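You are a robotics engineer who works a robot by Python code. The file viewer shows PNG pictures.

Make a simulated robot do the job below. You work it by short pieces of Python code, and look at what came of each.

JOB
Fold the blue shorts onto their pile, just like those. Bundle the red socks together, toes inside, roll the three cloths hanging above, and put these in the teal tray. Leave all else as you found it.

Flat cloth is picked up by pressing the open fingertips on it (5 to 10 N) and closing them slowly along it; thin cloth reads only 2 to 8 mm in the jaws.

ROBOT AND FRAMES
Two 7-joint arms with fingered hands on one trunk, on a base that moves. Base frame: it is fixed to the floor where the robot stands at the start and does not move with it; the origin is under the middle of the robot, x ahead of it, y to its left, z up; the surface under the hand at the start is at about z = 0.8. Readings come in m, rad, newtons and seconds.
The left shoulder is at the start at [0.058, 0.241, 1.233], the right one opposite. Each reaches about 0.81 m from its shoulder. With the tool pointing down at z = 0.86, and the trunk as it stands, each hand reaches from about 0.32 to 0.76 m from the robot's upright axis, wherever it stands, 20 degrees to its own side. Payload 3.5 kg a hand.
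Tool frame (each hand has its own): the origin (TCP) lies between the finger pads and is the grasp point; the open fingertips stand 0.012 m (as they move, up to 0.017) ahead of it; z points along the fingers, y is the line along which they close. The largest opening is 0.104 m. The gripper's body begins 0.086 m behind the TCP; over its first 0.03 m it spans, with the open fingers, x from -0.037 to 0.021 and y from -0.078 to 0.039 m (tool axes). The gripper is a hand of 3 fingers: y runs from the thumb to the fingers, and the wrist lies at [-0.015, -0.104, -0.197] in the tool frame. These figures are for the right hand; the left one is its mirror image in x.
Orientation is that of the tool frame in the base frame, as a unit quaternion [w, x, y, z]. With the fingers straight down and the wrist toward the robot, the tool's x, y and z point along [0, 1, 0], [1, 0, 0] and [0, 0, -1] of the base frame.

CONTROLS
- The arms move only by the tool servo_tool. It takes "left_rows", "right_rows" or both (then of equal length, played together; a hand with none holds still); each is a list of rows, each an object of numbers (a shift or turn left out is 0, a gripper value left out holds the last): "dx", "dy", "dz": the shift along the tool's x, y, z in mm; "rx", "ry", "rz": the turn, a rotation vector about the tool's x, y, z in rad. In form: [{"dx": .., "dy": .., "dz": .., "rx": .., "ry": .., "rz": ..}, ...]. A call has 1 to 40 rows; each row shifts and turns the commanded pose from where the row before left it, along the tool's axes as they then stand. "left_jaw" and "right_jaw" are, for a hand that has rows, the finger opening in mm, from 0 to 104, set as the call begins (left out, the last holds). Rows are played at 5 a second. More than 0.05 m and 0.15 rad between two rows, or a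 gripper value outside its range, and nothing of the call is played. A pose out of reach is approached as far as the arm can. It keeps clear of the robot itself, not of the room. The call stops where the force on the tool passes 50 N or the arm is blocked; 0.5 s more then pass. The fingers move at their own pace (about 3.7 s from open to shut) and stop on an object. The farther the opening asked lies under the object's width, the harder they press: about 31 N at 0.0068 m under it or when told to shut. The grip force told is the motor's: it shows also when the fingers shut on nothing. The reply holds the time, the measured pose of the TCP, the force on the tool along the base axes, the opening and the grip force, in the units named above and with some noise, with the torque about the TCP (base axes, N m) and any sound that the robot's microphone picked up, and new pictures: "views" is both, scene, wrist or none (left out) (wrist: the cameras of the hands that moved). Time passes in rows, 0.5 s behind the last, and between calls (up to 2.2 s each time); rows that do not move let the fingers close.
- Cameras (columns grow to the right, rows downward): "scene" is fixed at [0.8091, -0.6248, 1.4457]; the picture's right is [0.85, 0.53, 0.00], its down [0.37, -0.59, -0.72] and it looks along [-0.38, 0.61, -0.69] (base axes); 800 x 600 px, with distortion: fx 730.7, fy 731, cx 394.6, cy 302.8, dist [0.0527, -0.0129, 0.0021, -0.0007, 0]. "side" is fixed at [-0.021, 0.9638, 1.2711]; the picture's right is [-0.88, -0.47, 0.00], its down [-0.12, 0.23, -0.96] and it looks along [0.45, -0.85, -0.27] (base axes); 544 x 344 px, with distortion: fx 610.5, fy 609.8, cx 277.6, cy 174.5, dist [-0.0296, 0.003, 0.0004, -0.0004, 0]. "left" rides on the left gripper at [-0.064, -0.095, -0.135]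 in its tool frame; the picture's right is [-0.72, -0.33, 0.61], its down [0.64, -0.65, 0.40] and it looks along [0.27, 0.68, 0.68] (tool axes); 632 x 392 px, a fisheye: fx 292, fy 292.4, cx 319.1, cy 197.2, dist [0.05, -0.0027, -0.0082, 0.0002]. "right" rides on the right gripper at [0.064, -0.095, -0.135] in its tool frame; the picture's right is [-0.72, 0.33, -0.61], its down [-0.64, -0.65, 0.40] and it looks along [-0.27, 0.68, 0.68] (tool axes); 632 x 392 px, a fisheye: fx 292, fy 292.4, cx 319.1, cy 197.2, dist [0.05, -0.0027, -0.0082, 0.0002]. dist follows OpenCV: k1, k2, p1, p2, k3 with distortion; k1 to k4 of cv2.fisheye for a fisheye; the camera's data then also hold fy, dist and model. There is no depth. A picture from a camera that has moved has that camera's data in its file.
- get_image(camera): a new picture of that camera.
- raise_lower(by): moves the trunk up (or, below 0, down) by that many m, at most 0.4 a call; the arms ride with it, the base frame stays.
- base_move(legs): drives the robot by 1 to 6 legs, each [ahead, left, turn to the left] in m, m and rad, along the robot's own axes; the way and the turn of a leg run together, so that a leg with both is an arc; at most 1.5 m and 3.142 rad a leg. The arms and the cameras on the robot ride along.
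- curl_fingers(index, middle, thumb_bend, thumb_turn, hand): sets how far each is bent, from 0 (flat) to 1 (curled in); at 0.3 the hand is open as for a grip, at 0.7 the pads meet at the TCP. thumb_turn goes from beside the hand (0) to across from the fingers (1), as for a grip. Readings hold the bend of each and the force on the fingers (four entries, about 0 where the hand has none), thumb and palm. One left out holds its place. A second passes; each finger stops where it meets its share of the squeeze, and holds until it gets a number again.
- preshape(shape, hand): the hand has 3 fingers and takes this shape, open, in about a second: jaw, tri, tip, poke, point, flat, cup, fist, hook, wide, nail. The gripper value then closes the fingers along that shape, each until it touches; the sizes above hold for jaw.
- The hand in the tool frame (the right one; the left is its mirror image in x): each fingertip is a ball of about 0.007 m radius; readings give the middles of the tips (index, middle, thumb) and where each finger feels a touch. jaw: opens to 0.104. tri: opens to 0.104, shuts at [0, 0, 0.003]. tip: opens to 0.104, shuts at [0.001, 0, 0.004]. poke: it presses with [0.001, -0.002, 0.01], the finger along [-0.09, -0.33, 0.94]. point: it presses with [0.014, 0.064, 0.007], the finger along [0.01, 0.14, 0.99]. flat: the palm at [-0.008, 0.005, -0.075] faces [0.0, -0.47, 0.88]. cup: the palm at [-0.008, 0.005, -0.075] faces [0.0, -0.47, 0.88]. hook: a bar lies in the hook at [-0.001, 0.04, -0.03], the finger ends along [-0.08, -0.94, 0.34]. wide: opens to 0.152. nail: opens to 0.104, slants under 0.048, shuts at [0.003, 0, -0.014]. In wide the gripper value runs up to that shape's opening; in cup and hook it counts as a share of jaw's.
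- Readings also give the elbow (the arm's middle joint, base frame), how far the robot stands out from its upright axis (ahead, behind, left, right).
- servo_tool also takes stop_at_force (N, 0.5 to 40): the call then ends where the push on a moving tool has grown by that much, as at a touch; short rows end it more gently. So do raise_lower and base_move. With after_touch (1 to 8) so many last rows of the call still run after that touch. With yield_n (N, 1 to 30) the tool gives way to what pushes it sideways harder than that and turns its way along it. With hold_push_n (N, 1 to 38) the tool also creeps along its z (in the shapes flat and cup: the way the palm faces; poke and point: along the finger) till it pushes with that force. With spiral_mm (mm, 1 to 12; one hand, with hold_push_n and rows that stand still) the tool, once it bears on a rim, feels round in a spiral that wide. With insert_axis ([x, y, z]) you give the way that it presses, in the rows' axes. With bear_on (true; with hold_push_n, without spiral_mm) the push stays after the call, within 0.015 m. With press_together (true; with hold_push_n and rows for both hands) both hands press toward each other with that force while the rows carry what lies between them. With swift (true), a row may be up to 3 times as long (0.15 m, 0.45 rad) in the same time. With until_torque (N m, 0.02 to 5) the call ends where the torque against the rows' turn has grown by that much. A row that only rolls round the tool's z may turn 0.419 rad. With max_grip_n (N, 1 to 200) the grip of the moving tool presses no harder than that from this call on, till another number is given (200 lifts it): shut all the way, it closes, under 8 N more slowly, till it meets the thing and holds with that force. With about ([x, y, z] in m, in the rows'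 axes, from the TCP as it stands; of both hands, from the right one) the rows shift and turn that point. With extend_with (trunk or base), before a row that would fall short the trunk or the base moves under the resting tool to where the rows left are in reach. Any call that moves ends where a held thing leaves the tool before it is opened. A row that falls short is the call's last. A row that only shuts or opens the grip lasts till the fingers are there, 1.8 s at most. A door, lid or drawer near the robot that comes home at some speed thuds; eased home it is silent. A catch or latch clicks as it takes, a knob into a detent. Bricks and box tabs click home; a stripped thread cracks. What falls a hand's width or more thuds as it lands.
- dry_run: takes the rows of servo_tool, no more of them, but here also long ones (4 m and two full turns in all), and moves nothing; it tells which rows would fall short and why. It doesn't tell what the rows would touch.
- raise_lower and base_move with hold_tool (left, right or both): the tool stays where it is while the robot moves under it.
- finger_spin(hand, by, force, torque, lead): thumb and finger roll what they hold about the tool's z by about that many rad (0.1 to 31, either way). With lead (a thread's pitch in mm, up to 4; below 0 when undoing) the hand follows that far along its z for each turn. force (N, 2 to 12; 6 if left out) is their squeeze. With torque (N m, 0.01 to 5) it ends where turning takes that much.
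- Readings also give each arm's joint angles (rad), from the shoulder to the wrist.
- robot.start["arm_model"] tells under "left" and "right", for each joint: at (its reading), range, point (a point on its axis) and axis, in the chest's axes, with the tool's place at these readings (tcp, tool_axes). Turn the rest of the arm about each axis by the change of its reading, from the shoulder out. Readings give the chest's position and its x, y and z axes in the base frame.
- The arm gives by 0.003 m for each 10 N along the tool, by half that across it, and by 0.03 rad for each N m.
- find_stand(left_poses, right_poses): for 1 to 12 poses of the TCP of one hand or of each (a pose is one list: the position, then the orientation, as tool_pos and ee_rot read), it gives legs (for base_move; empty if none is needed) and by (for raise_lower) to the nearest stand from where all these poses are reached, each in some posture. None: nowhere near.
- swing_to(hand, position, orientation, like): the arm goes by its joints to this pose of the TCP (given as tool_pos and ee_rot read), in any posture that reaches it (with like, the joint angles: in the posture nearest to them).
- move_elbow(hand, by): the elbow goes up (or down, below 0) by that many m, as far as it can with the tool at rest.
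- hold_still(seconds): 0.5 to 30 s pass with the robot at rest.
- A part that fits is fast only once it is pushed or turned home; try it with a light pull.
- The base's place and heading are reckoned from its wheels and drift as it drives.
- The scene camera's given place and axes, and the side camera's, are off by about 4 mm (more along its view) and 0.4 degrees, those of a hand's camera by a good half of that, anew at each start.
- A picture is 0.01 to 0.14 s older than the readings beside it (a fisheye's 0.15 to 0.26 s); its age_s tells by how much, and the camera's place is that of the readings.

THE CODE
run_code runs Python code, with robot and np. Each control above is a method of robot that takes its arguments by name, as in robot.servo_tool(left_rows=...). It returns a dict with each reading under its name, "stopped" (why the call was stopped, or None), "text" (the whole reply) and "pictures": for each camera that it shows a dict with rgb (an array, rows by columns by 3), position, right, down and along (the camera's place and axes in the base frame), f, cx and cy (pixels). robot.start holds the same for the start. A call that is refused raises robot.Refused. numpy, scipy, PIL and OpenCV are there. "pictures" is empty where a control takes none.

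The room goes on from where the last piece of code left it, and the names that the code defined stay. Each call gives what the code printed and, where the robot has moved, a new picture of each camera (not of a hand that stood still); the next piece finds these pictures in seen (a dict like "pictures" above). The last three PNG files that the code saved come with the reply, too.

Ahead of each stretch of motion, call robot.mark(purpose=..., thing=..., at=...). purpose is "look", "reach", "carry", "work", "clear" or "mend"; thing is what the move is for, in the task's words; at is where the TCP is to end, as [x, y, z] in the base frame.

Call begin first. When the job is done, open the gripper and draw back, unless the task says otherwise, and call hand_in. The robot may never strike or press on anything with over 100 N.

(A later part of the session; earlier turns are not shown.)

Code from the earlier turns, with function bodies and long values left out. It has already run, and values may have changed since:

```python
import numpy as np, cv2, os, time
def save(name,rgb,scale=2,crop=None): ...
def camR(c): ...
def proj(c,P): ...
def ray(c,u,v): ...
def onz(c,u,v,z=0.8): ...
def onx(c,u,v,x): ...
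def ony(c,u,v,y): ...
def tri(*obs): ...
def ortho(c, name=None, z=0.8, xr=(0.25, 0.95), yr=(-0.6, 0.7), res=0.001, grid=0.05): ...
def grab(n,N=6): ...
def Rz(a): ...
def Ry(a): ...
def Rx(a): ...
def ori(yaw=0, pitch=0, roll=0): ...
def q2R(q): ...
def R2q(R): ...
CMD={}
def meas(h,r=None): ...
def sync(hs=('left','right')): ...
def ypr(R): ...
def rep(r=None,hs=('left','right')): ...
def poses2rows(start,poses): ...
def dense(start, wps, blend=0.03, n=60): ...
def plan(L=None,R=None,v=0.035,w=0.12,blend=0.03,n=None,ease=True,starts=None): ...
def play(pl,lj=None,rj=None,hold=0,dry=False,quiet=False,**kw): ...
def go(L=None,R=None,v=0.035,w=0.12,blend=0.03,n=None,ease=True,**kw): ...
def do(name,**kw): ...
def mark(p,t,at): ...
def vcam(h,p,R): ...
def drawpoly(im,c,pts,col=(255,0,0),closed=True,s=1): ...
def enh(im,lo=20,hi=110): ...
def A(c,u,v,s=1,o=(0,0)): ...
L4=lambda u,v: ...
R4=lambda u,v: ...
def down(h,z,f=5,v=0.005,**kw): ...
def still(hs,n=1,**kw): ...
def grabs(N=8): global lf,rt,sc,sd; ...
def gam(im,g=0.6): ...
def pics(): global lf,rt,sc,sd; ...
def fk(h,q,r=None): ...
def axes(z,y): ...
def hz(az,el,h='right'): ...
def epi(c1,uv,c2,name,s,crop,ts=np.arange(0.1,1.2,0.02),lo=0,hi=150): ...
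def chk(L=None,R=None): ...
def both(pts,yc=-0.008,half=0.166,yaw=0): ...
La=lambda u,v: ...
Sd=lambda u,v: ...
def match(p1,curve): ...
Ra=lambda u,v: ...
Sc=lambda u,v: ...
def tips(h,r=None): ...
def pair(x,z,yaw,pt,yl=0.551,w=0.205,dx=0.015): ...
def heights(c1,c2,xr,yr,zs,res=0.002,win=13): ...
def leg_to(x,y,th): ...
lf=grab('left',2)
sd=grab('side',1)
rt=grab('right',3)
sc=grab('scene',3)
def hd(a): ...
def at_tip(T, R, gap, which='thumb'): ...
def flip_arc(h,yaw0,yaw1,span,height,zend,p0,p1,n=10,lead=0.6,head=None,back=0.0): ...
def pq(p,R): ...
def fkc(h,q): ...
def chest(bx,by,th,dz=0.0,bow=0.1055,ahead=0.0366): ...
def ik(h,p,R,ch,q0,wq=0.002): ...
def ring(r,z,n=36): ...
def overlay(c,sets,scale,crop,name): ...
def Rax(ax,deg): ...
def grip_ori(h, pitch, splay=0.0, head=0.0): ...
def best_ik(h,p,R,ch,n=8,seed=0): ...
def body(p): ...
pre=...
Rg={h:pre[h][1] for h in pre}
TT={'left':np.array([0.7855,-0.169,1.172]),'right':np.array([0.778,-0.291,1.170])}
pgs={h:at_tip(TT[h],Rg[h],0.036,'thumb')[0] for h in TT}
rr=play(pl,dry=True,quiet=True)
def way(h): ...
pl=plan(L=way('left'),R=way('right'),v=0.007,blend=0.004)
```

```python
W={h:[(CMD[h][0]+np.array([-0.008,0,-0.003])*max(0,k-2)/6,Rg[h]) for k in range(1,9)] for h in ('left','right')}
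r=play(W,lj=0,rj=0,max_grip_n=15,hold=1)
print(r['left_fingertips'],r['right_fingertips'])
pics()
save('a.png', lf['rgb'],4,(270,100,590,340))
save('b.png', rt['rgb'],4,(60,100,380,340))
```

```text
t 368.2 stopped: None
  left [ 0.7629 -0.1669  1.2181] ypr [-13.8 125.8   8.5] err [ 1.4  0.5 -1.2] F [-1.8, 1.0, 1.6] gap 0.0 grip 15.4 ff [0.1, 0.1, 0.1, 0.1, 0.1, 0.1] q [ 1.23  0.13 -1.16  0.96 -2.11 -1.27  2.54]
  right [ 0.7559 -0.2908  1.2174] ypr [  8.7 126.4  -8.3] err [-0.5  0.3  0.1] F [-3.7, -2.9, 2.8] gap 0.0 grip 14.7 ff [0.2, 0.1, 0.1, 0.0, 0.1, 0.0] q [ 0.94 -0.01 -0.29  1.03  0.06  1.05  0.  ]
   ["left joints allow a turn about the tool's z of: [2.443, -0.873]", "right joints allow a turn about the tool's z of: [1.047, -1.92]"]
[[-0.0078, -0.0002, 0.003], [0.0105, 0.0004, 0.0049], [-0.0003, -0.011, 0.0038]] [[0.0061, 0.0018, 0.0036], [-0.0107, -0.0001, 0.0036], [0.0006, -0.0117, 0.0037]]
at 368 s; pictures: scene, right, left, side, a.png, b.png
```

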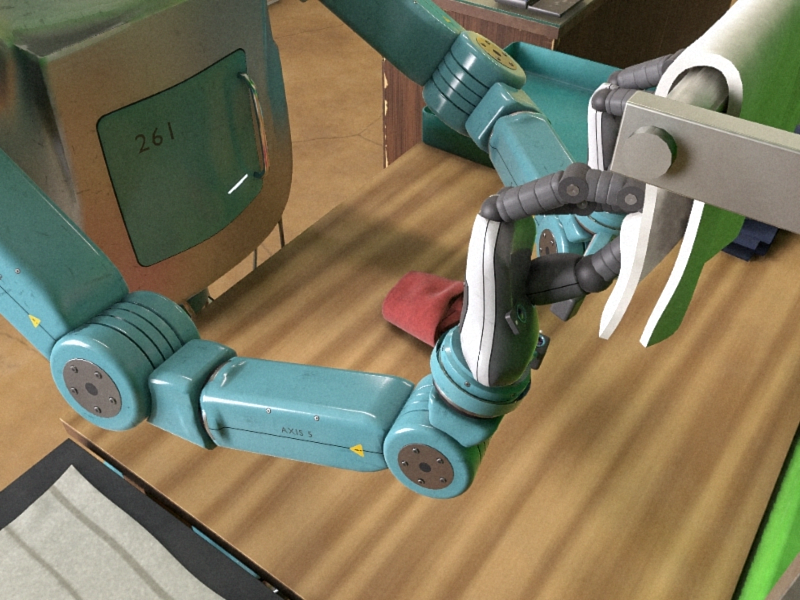

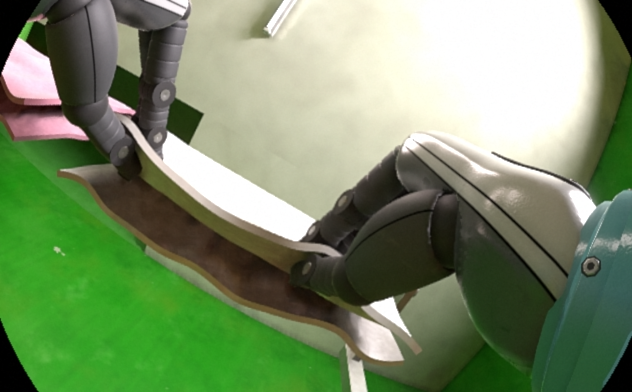

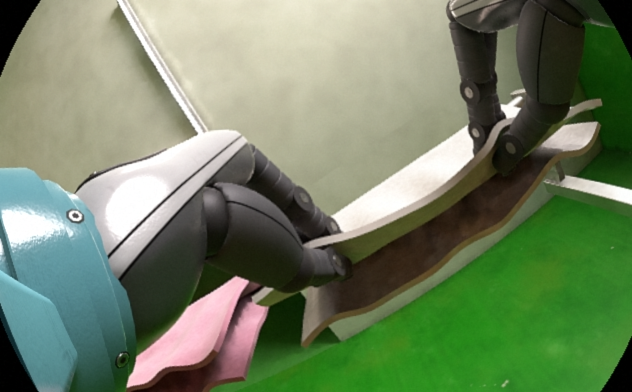

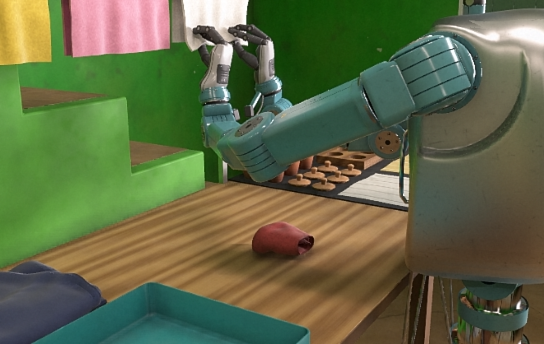

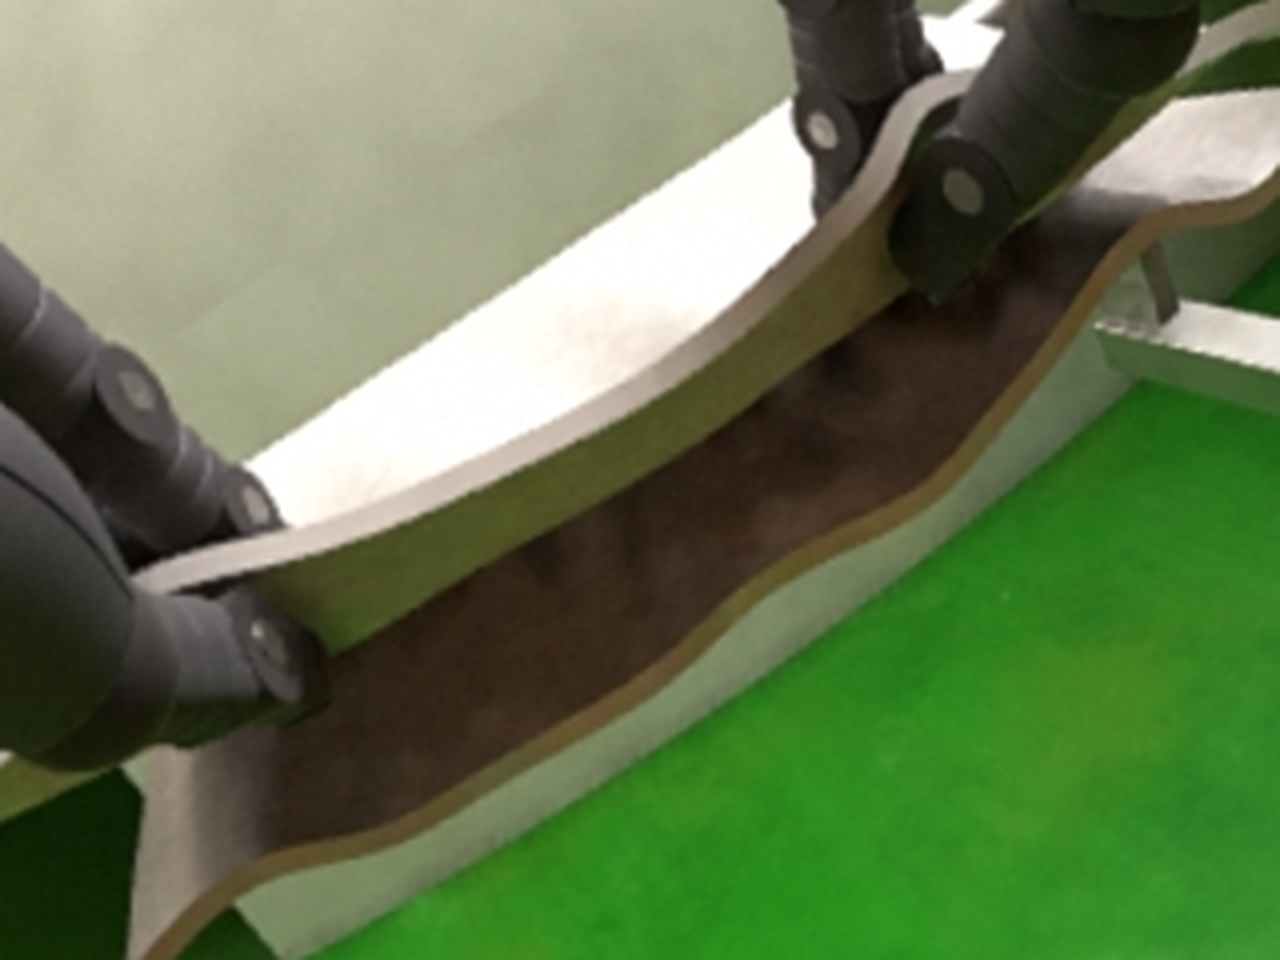

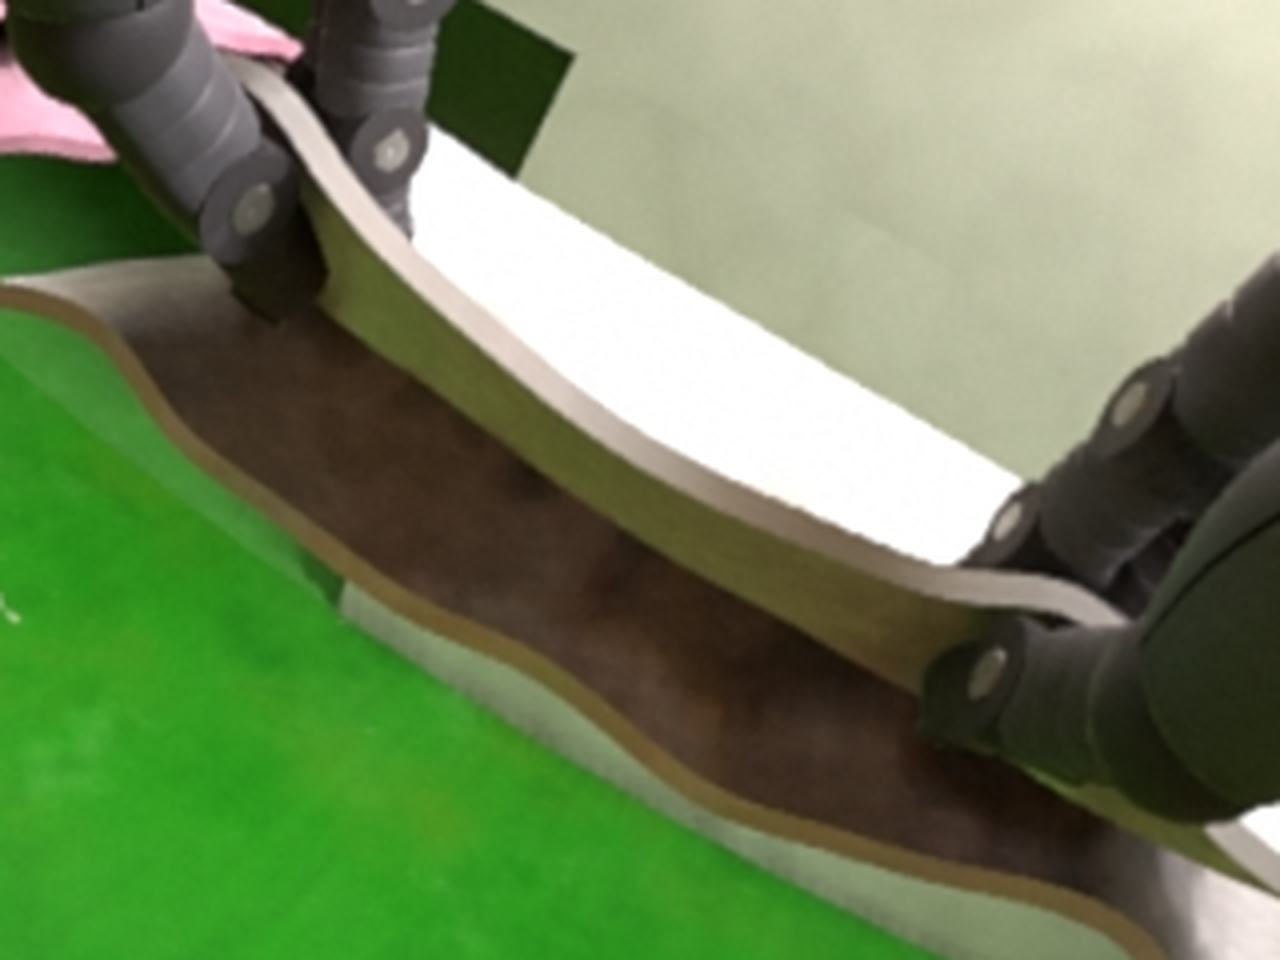

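```python
mark('carry','white cloth',(0.56,-0.31,1.17))
lg=leg_to(-0.07,-0.157,-0.083); print(lg)
r=do('base_move',legs=[lg]); print(r['stopped'],r['robot x, y, heading'])
sync(); rep()
pics()
save('a.png', sd['rgb'],3,(130,0,400,200))
```

```text
[-0.17573691647835574, -0.03097605828183172, 0.0]
None [-0.072, -0.159, -0.089]
t 369.6 stopped: None
  left [ 0.5812 -0.186   1.2195] ypr [-14.1 125.9   8.5] err [0. 0. 0.] F [-2.9, 0.9, 2.1] gap 0.0 grip 15.1 ff [0.0, 0.0, 0.1, 0.1, 0.1, 0.1] q [ 1.23  0.13 -1.16  0.96 -2.11 -1.27  2.54]
  right [ 0.5738 -0.3098  1.2186] ypr [  8.3 126.4  -8.3] err [0. 0. 0.] F [-4.7, -3.0, 2.2] gap 0.0 grip 14.9 ff [0.0, 0.0, 0.0, 0.1, 0.0, 0.0] q [ 0.94 -0.01 -0.29  1.03  0.06  1.05  0.  ]
at 370 s; pictures: scene, right, left, side, a.png
```

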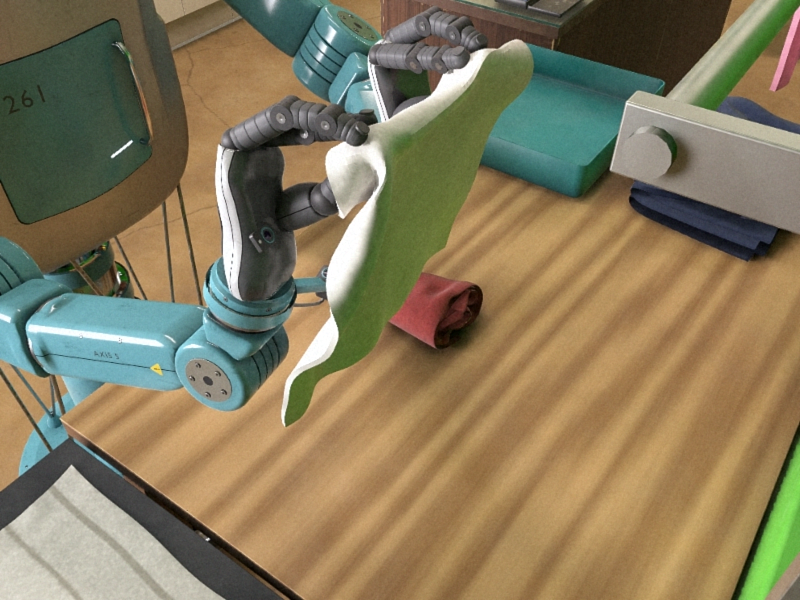

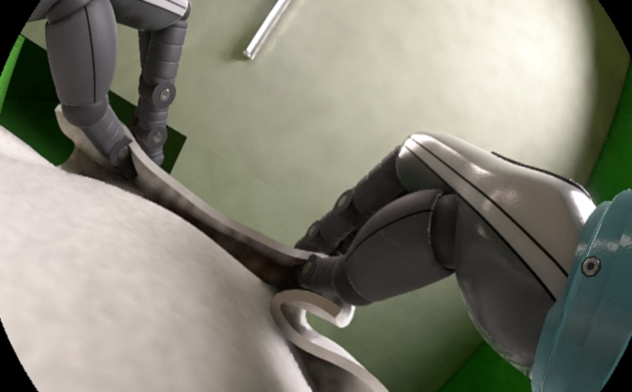

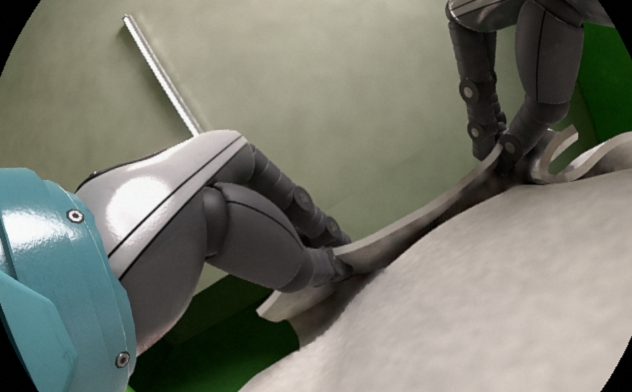

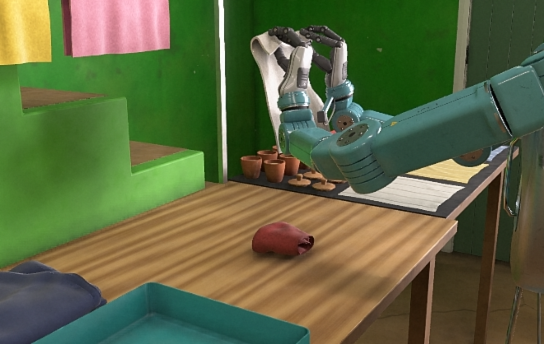

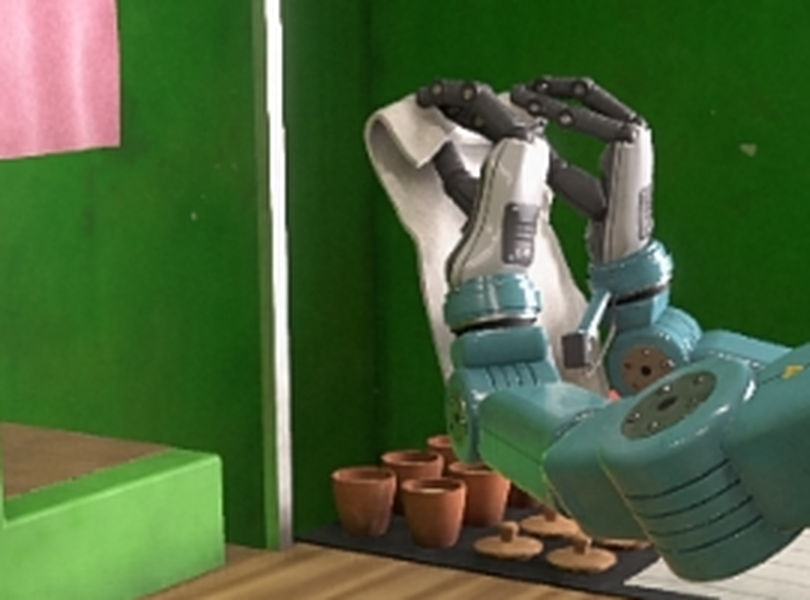

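```python
def both(path,yc,half,splay=14,head=0.0):
    # path: list of (x,z,pitch) for the midpoint between the hands
    out={}
    v=hd(head+90)
    for h,s in (('left',1),('right',-1)):
        out[h]=[(np.array([x,yc,z])+s*half*v,grip_ori(h,pt,splay,head)) for x,z,pt in path]
    return out
half=np.linalg.norm(CMD['left'][0]-CMD['right'][0])/2; print(half)
B=both([(0.595,1.15,90),(0.60,1.085,62),(0.49,0.975,32),(0.385,0.872,8),(0.362,0.85,0)],-0.248,half,head=-2.0)
pl=plan(L=B['left'],R=B['right'],v=0.024,w=0.11,blend=0.03)
rr=play(pl,dry=True,quiet=True); print(len(pl['left']),rr['text'][:700])
```

```text
0.06201211575168196
dry 26 every row is in reach
left fingertips at the last pose, as now bent (base frame): [[0.366, -0.194, 0.848], [0.367, -0.178, 0.842], [0.355, -0.187, 0.845]]
right fingertips at the last pose, as now bent (base frame): [[0.364, -0.303, 0.847], [0.362, -0.319, 0.842], [0.351, -0.308, 0.845]]
26 every row is in reach
left fingertips at the last pose, as now bent (base frame): [[0.366, -0.194, 0.848], [0.367, -0.178, 0.842], [0.355, -0.187, 0.845]]
right fingertips at the last pose, as now bent (base frame): [[0.364, -0.303, 0.847], [0.362, -0.319, 0.842], [0.351, -0.308, 0.845]]
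at 372 s; pictures: scene, right, left, side
```

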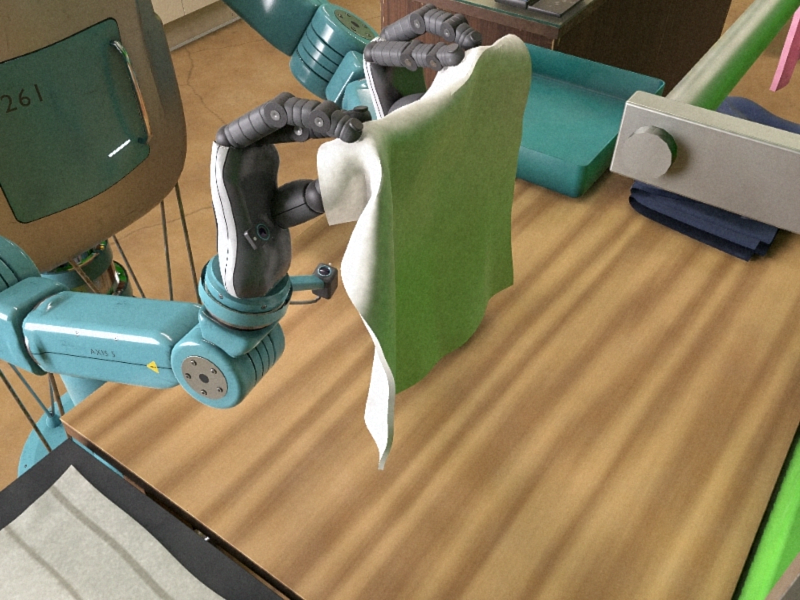

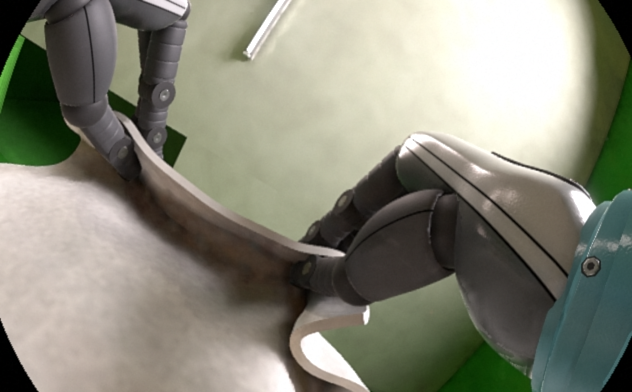

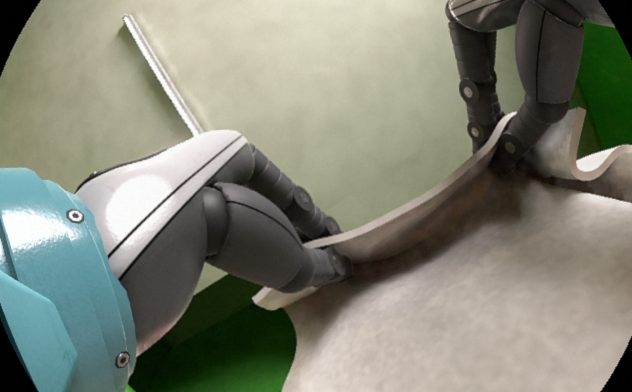

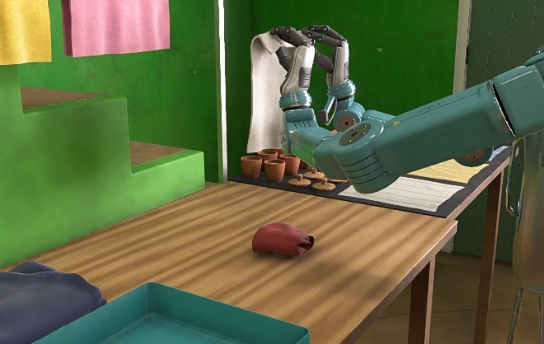

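```python
pics()
b=tri((sc,513,286),(sd,247,152)); print(b)
Lh=1.219-b[0][2]; print(Lh)
mark('carry','white cloth',B['right'][-1][0])
r=play(pl)
pics()
save('a.png', sc['rgb'],3,(170,250,570,580))
save('b.png', sd['rgb'],4,(200,140,460,290))
```

```text
(array([ 0.6304, -0.1273,  0.972 ]), [0.0005, 0.0005])
0.2470000000000001
t 380.3 stopped: None
  left [ 0.366  -0.1859  0.8495] ypr [ -2.   -0.  -13.9] err [ 1.8  0.1 -0.5] F [1.1, 0.5, 0.7] gap 0.0 grip 15.0 ff [0.0, 0.1, 0.0, 0.0, 0.1, 0.0] q [ 0.57  0.22 -0.9   2.08  0.04 -1.63  1.1 ]
  right [ 0.3619 -0.309   0.8487] ypr [-2.1 -0.2 13.9] err [ 2.1  1.  -1.3] F [0.6, -0.1, -0.1] gap 0.0 grip 15.3 ff [0.0, 0.1, 0.0, 0.1, 0.0, 0.0] q [ 0.3   0.28 -0.4   2.21  0.24 -1.54  0.6 ]
   ["left joints allow a turn about the tool's z of: [4.189, -0.524]", "right joints allow a turn about the tool's z of: [0.873, -4.014]"]
at 380 s; pictures: scene, right, left, side, a.png, b.png
```

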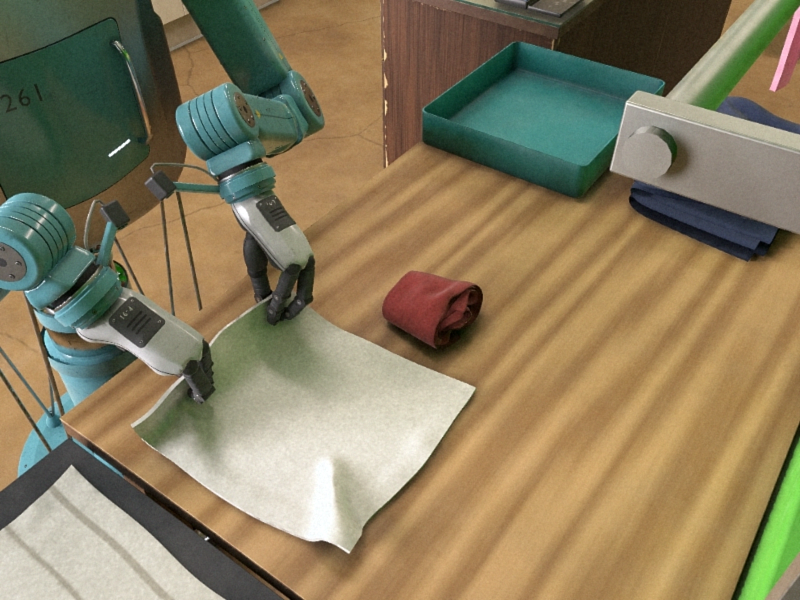

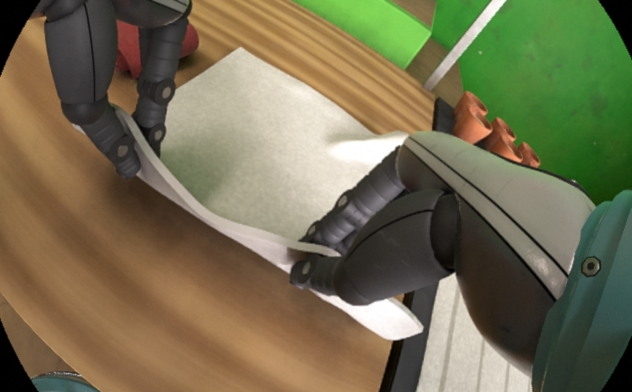

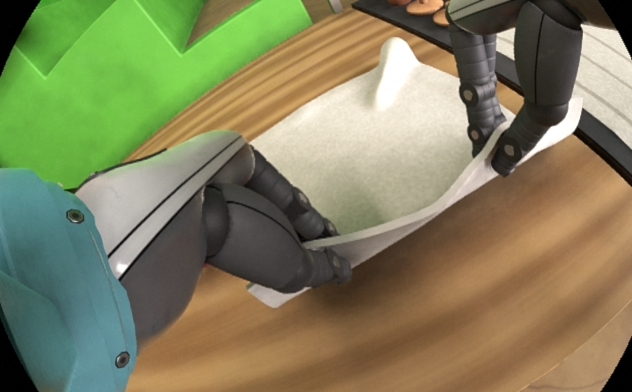

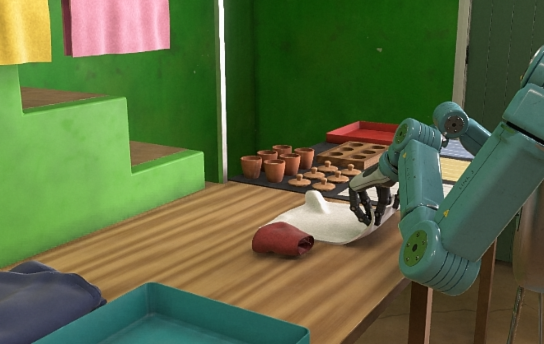

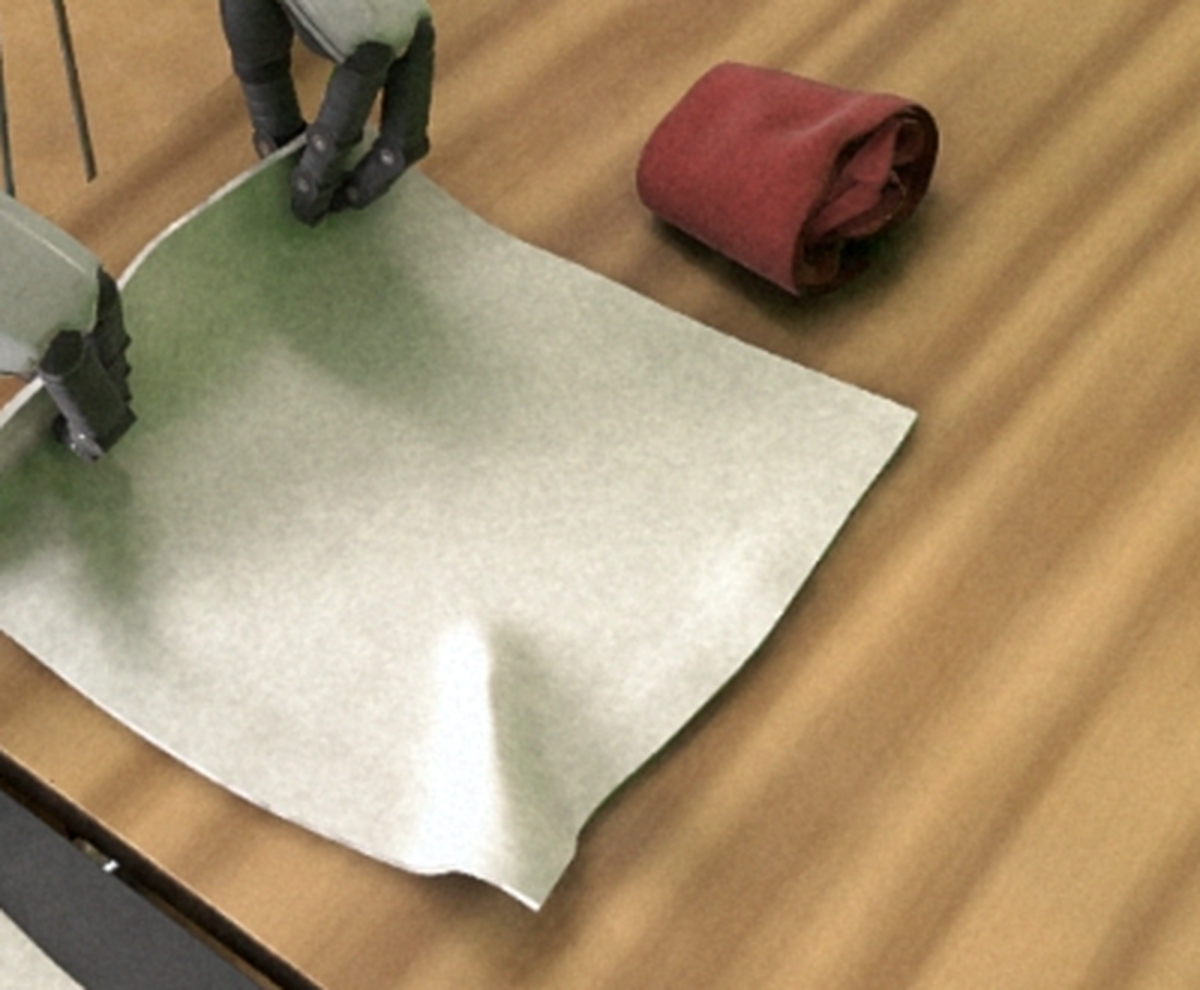

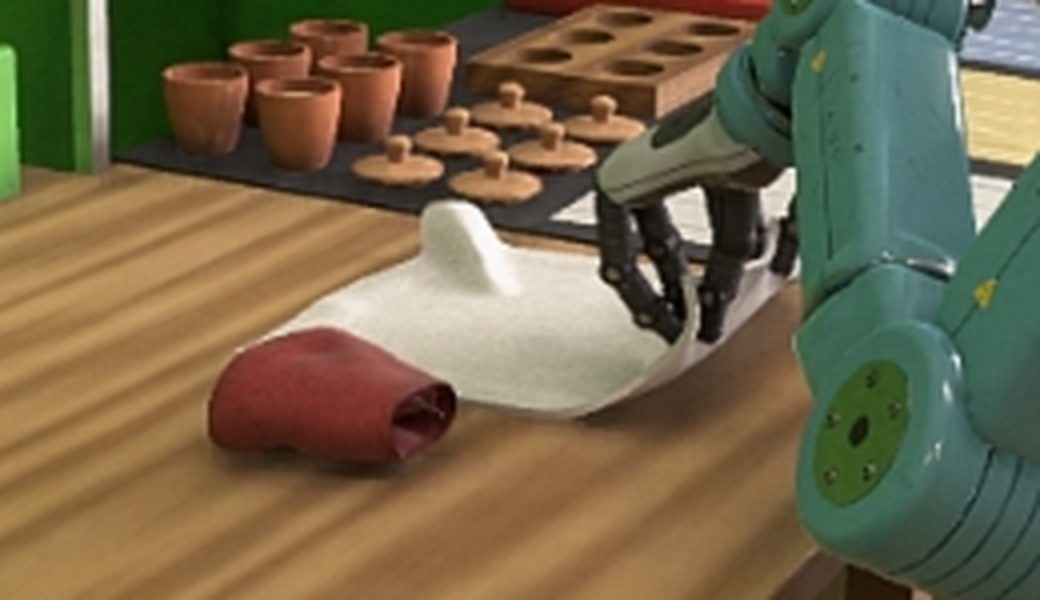

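```python
ortho(sc,'o1.png',z=0.803,xr=(0.30,0.66),yr=(-0.44,-0.08),res=0.0005,grid=0.02)
ortho(lf,'o2.png',z=0.803,xr=(0.30,0.66),yr=(-0.44,-0.08),res=0.0005,grid=0.02)
save('a.png', sc['rgb'],8,(280,440,400,570))
print(r['left_elbow'],r['right_elbow'])
```

```text
[0.163, 0.109, 0.913] [0.043, -0.48, 0.893]
at 380 s; pictures: o1.png, o2.png, a.png
```

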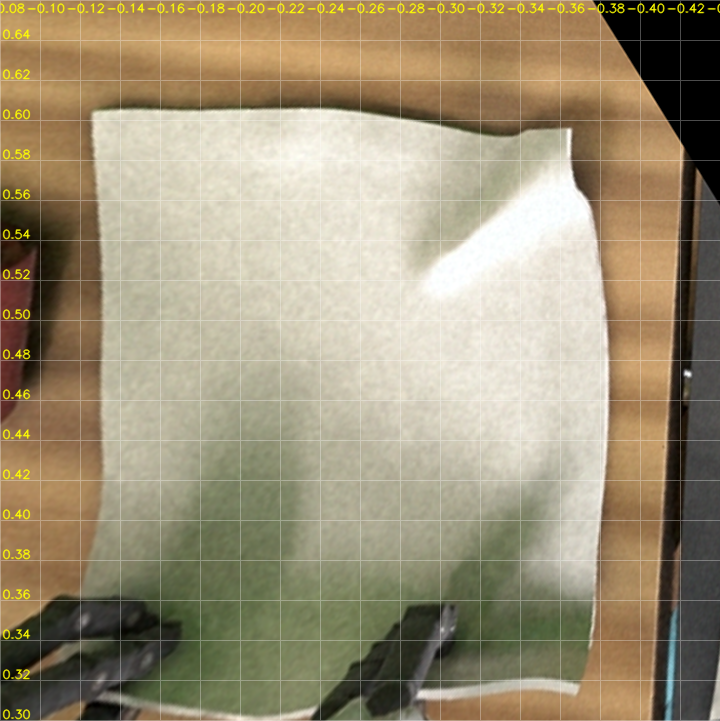

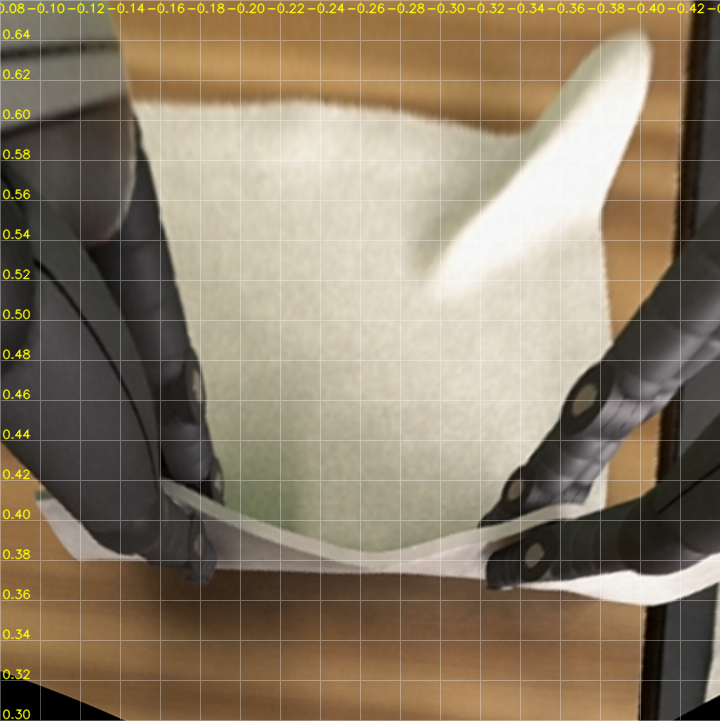

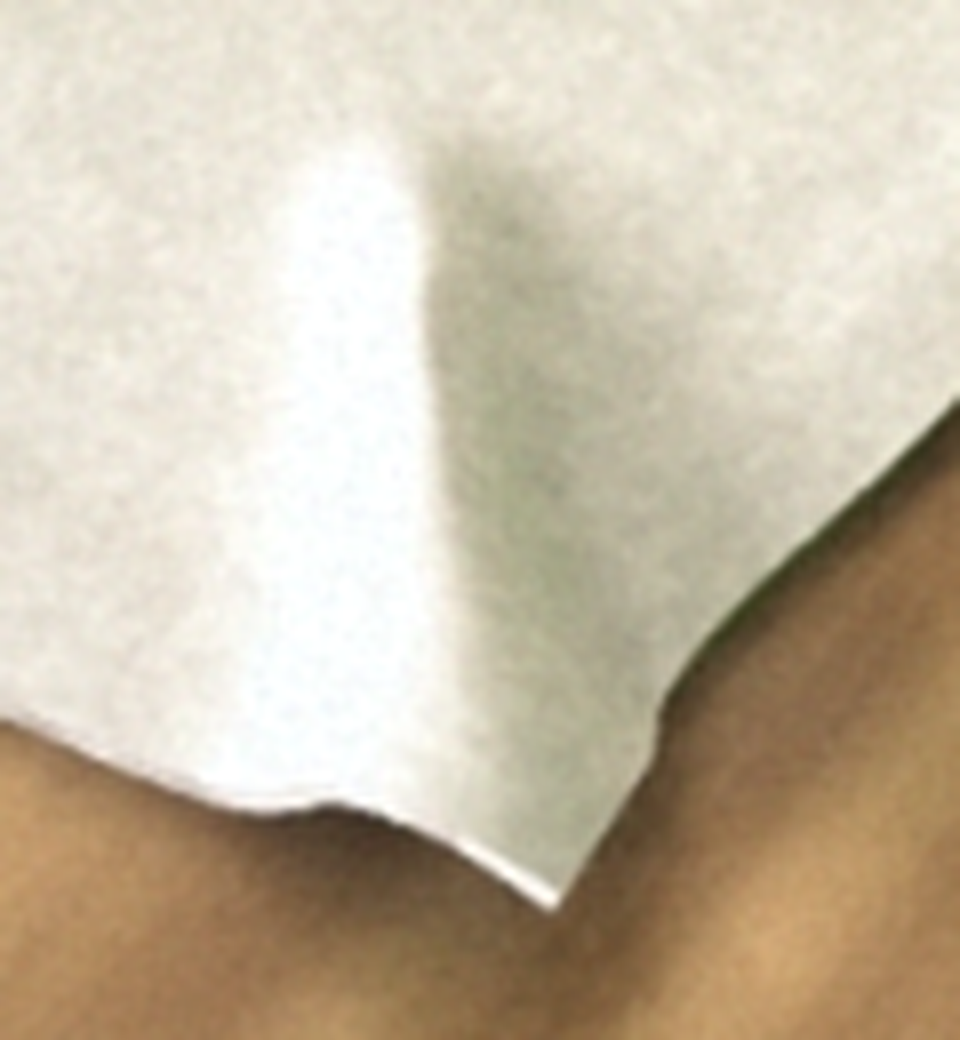

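```python
sync()
path=[(0.369,0.851,-5),(0.375,0.851,-11),(0.382,0.850,-18),(0.389,0.847,-25),(0.395,0.843,-31),(0.400,0.838,-36),(0.404,0.833,-39),(0.405,0.830,-40)]
B=both(path,-0.2475,half,head=-2.0)
rr=play(B,dry=True,quiet=True); print(rr['text'][:500])
if 'every row' in rr['text']:
    mark('work','white cloth',B['right'][-1][0])
    r=play(B)
    print(r['left_elbow'],r['right_elbow'])
    pics()
    save('a.png', sc['rgb'],4,(120,280,400,520))
    save('b.png', sd['rgb'],6,(260,160,440,270))
```

```text
dry 8 every row is in reach
left fingertips at the last pose, as now bent (base frame): [[0.406, -0.191, 0.828], [0.404, -0.177, 0.824], [0.396, -0.185, 0.834]]
right fingertips at the last pose, as now bent (base frame): [[0.403, -0.303, 0.827], [0.398, -0.32, 0.827], [0.392, -0.308, 0.834]]
every row is in reach
left fingertips at the last pose, as now bent (base frame): [[0.406, -0.191, 0.828], [0.404, -0.177, 0.824], [0.396, -0.185, 0.834]]
right fingertips at the last pose, as now bent (base frame): [[0.403, -0.303, 0.827], [0.398, -0.32, 0.827], [0.392, -0.308, 0.834]]
t 382.4 stopped: None
  left [ 0.4071 -0.1852  0.8296] ypr [  7.  -41.  -10.7] err [-0.1  0.3 -0.4] F [0.7, 0.2, 0.4] gap 0.0 grip 14.9 ff [0.1, 0.0, 0.0, 0.0, 0.0, 0.0] q [ 1.05  0.17 -0.95  1.3   0.94 -1.65  1.06]
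  right [ 0.4028 -0.31    0.8302] ypr [-11.  -40.6  11. ] err [-0.  -0.5  0.2] F [0.3, -1.1, 0.1] gap 0.0 grip 15.3 ff [0.0, 0.1, 0.1, 0.1, 0.0, 0.0] q [ 0.88  0.24 -0.57  1.39  0.77 -1.84  0.68]
   ["left joints allow a turn about the tool's z of: [1.571, -1.047]", "right joints allow a turn about the tool's z of: [1.396, -1.396]"]
[0.268, 0.084, 1.004] [0.189, -0.476, 0.973]
at 382 s; pictures: scene, right, left, side, a.png, b.png
```

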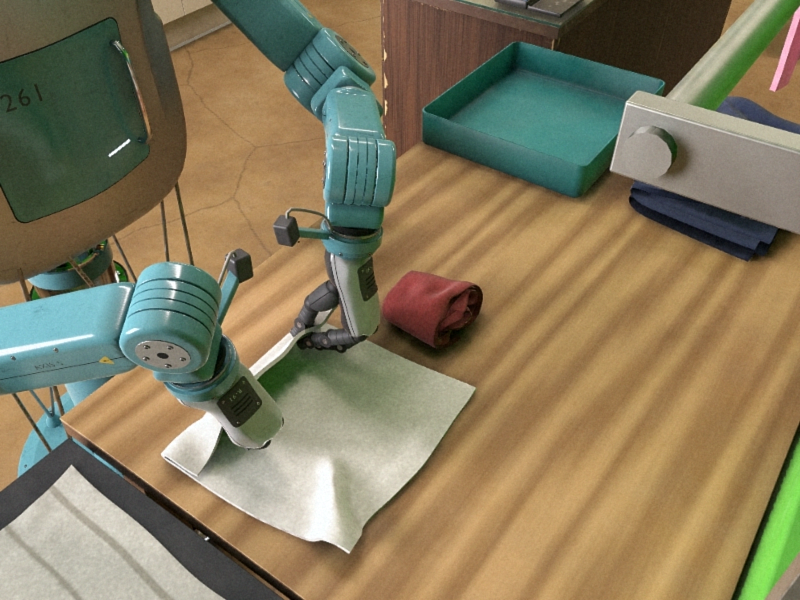

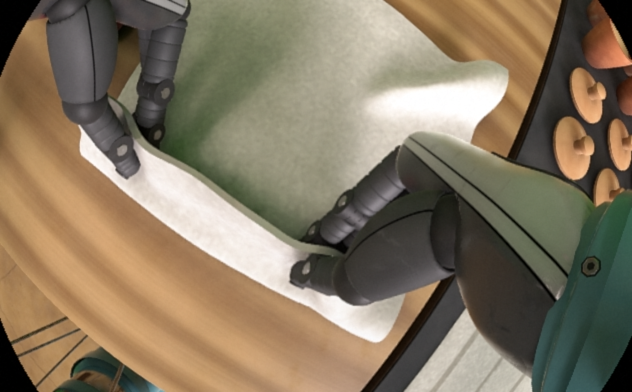

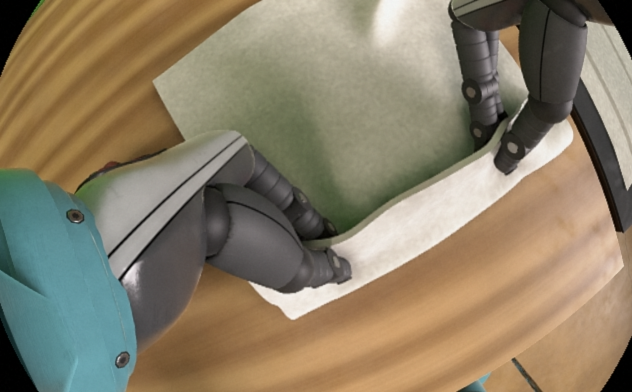

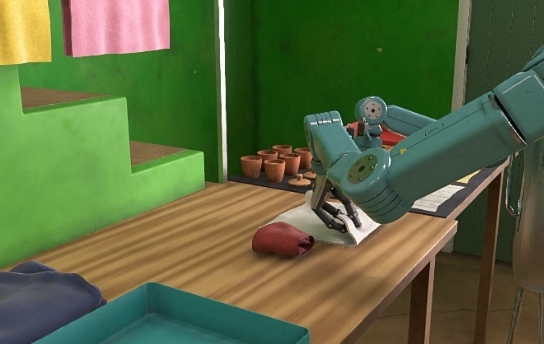

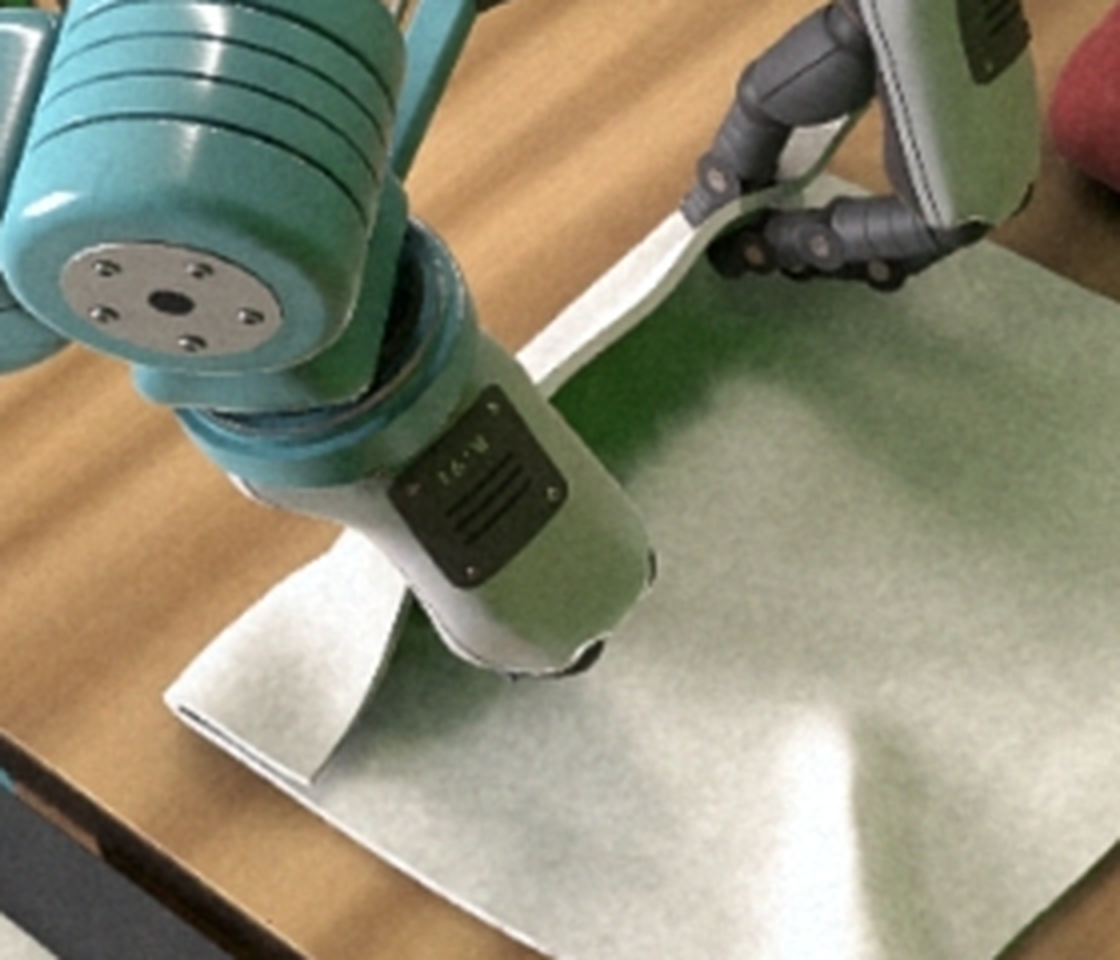

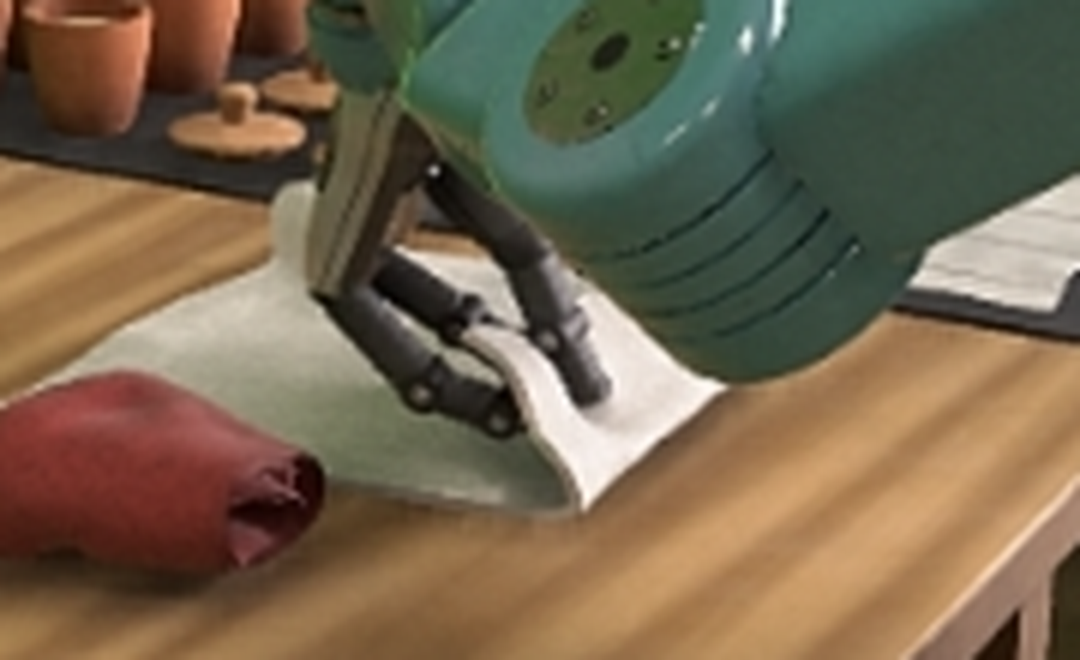

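```python
print('fold R',onz(sc,162,455,0.806),'corner R',onz(sc,198.5,475.5,0.81))
print('fold L',onz(sd,260+585/6,160+508/6,0.803), onz(lf,293,319,0.803))
save('a.png', sc['rgb'],12,(150,410,240,490))
save('b.png', sd['rgb'],14,(320,200,390,255))
ortho(rt,'o2.png',z=0.806,xr=(0.33,0.50),yr=(-0.42,-0.10),res=0.0003,grid=0.01)
```

```text
fold R [ 0.3722 -0.3796  0.806 ] corner R [ 0.4236 -0.3796  0.81  ]
fold L [ 0.3779 -0.1392  0.803 ] [ 0.3776 -0.1305  0.803 ]
at 382 s; pictures: a.png, b.png, o2.png
```

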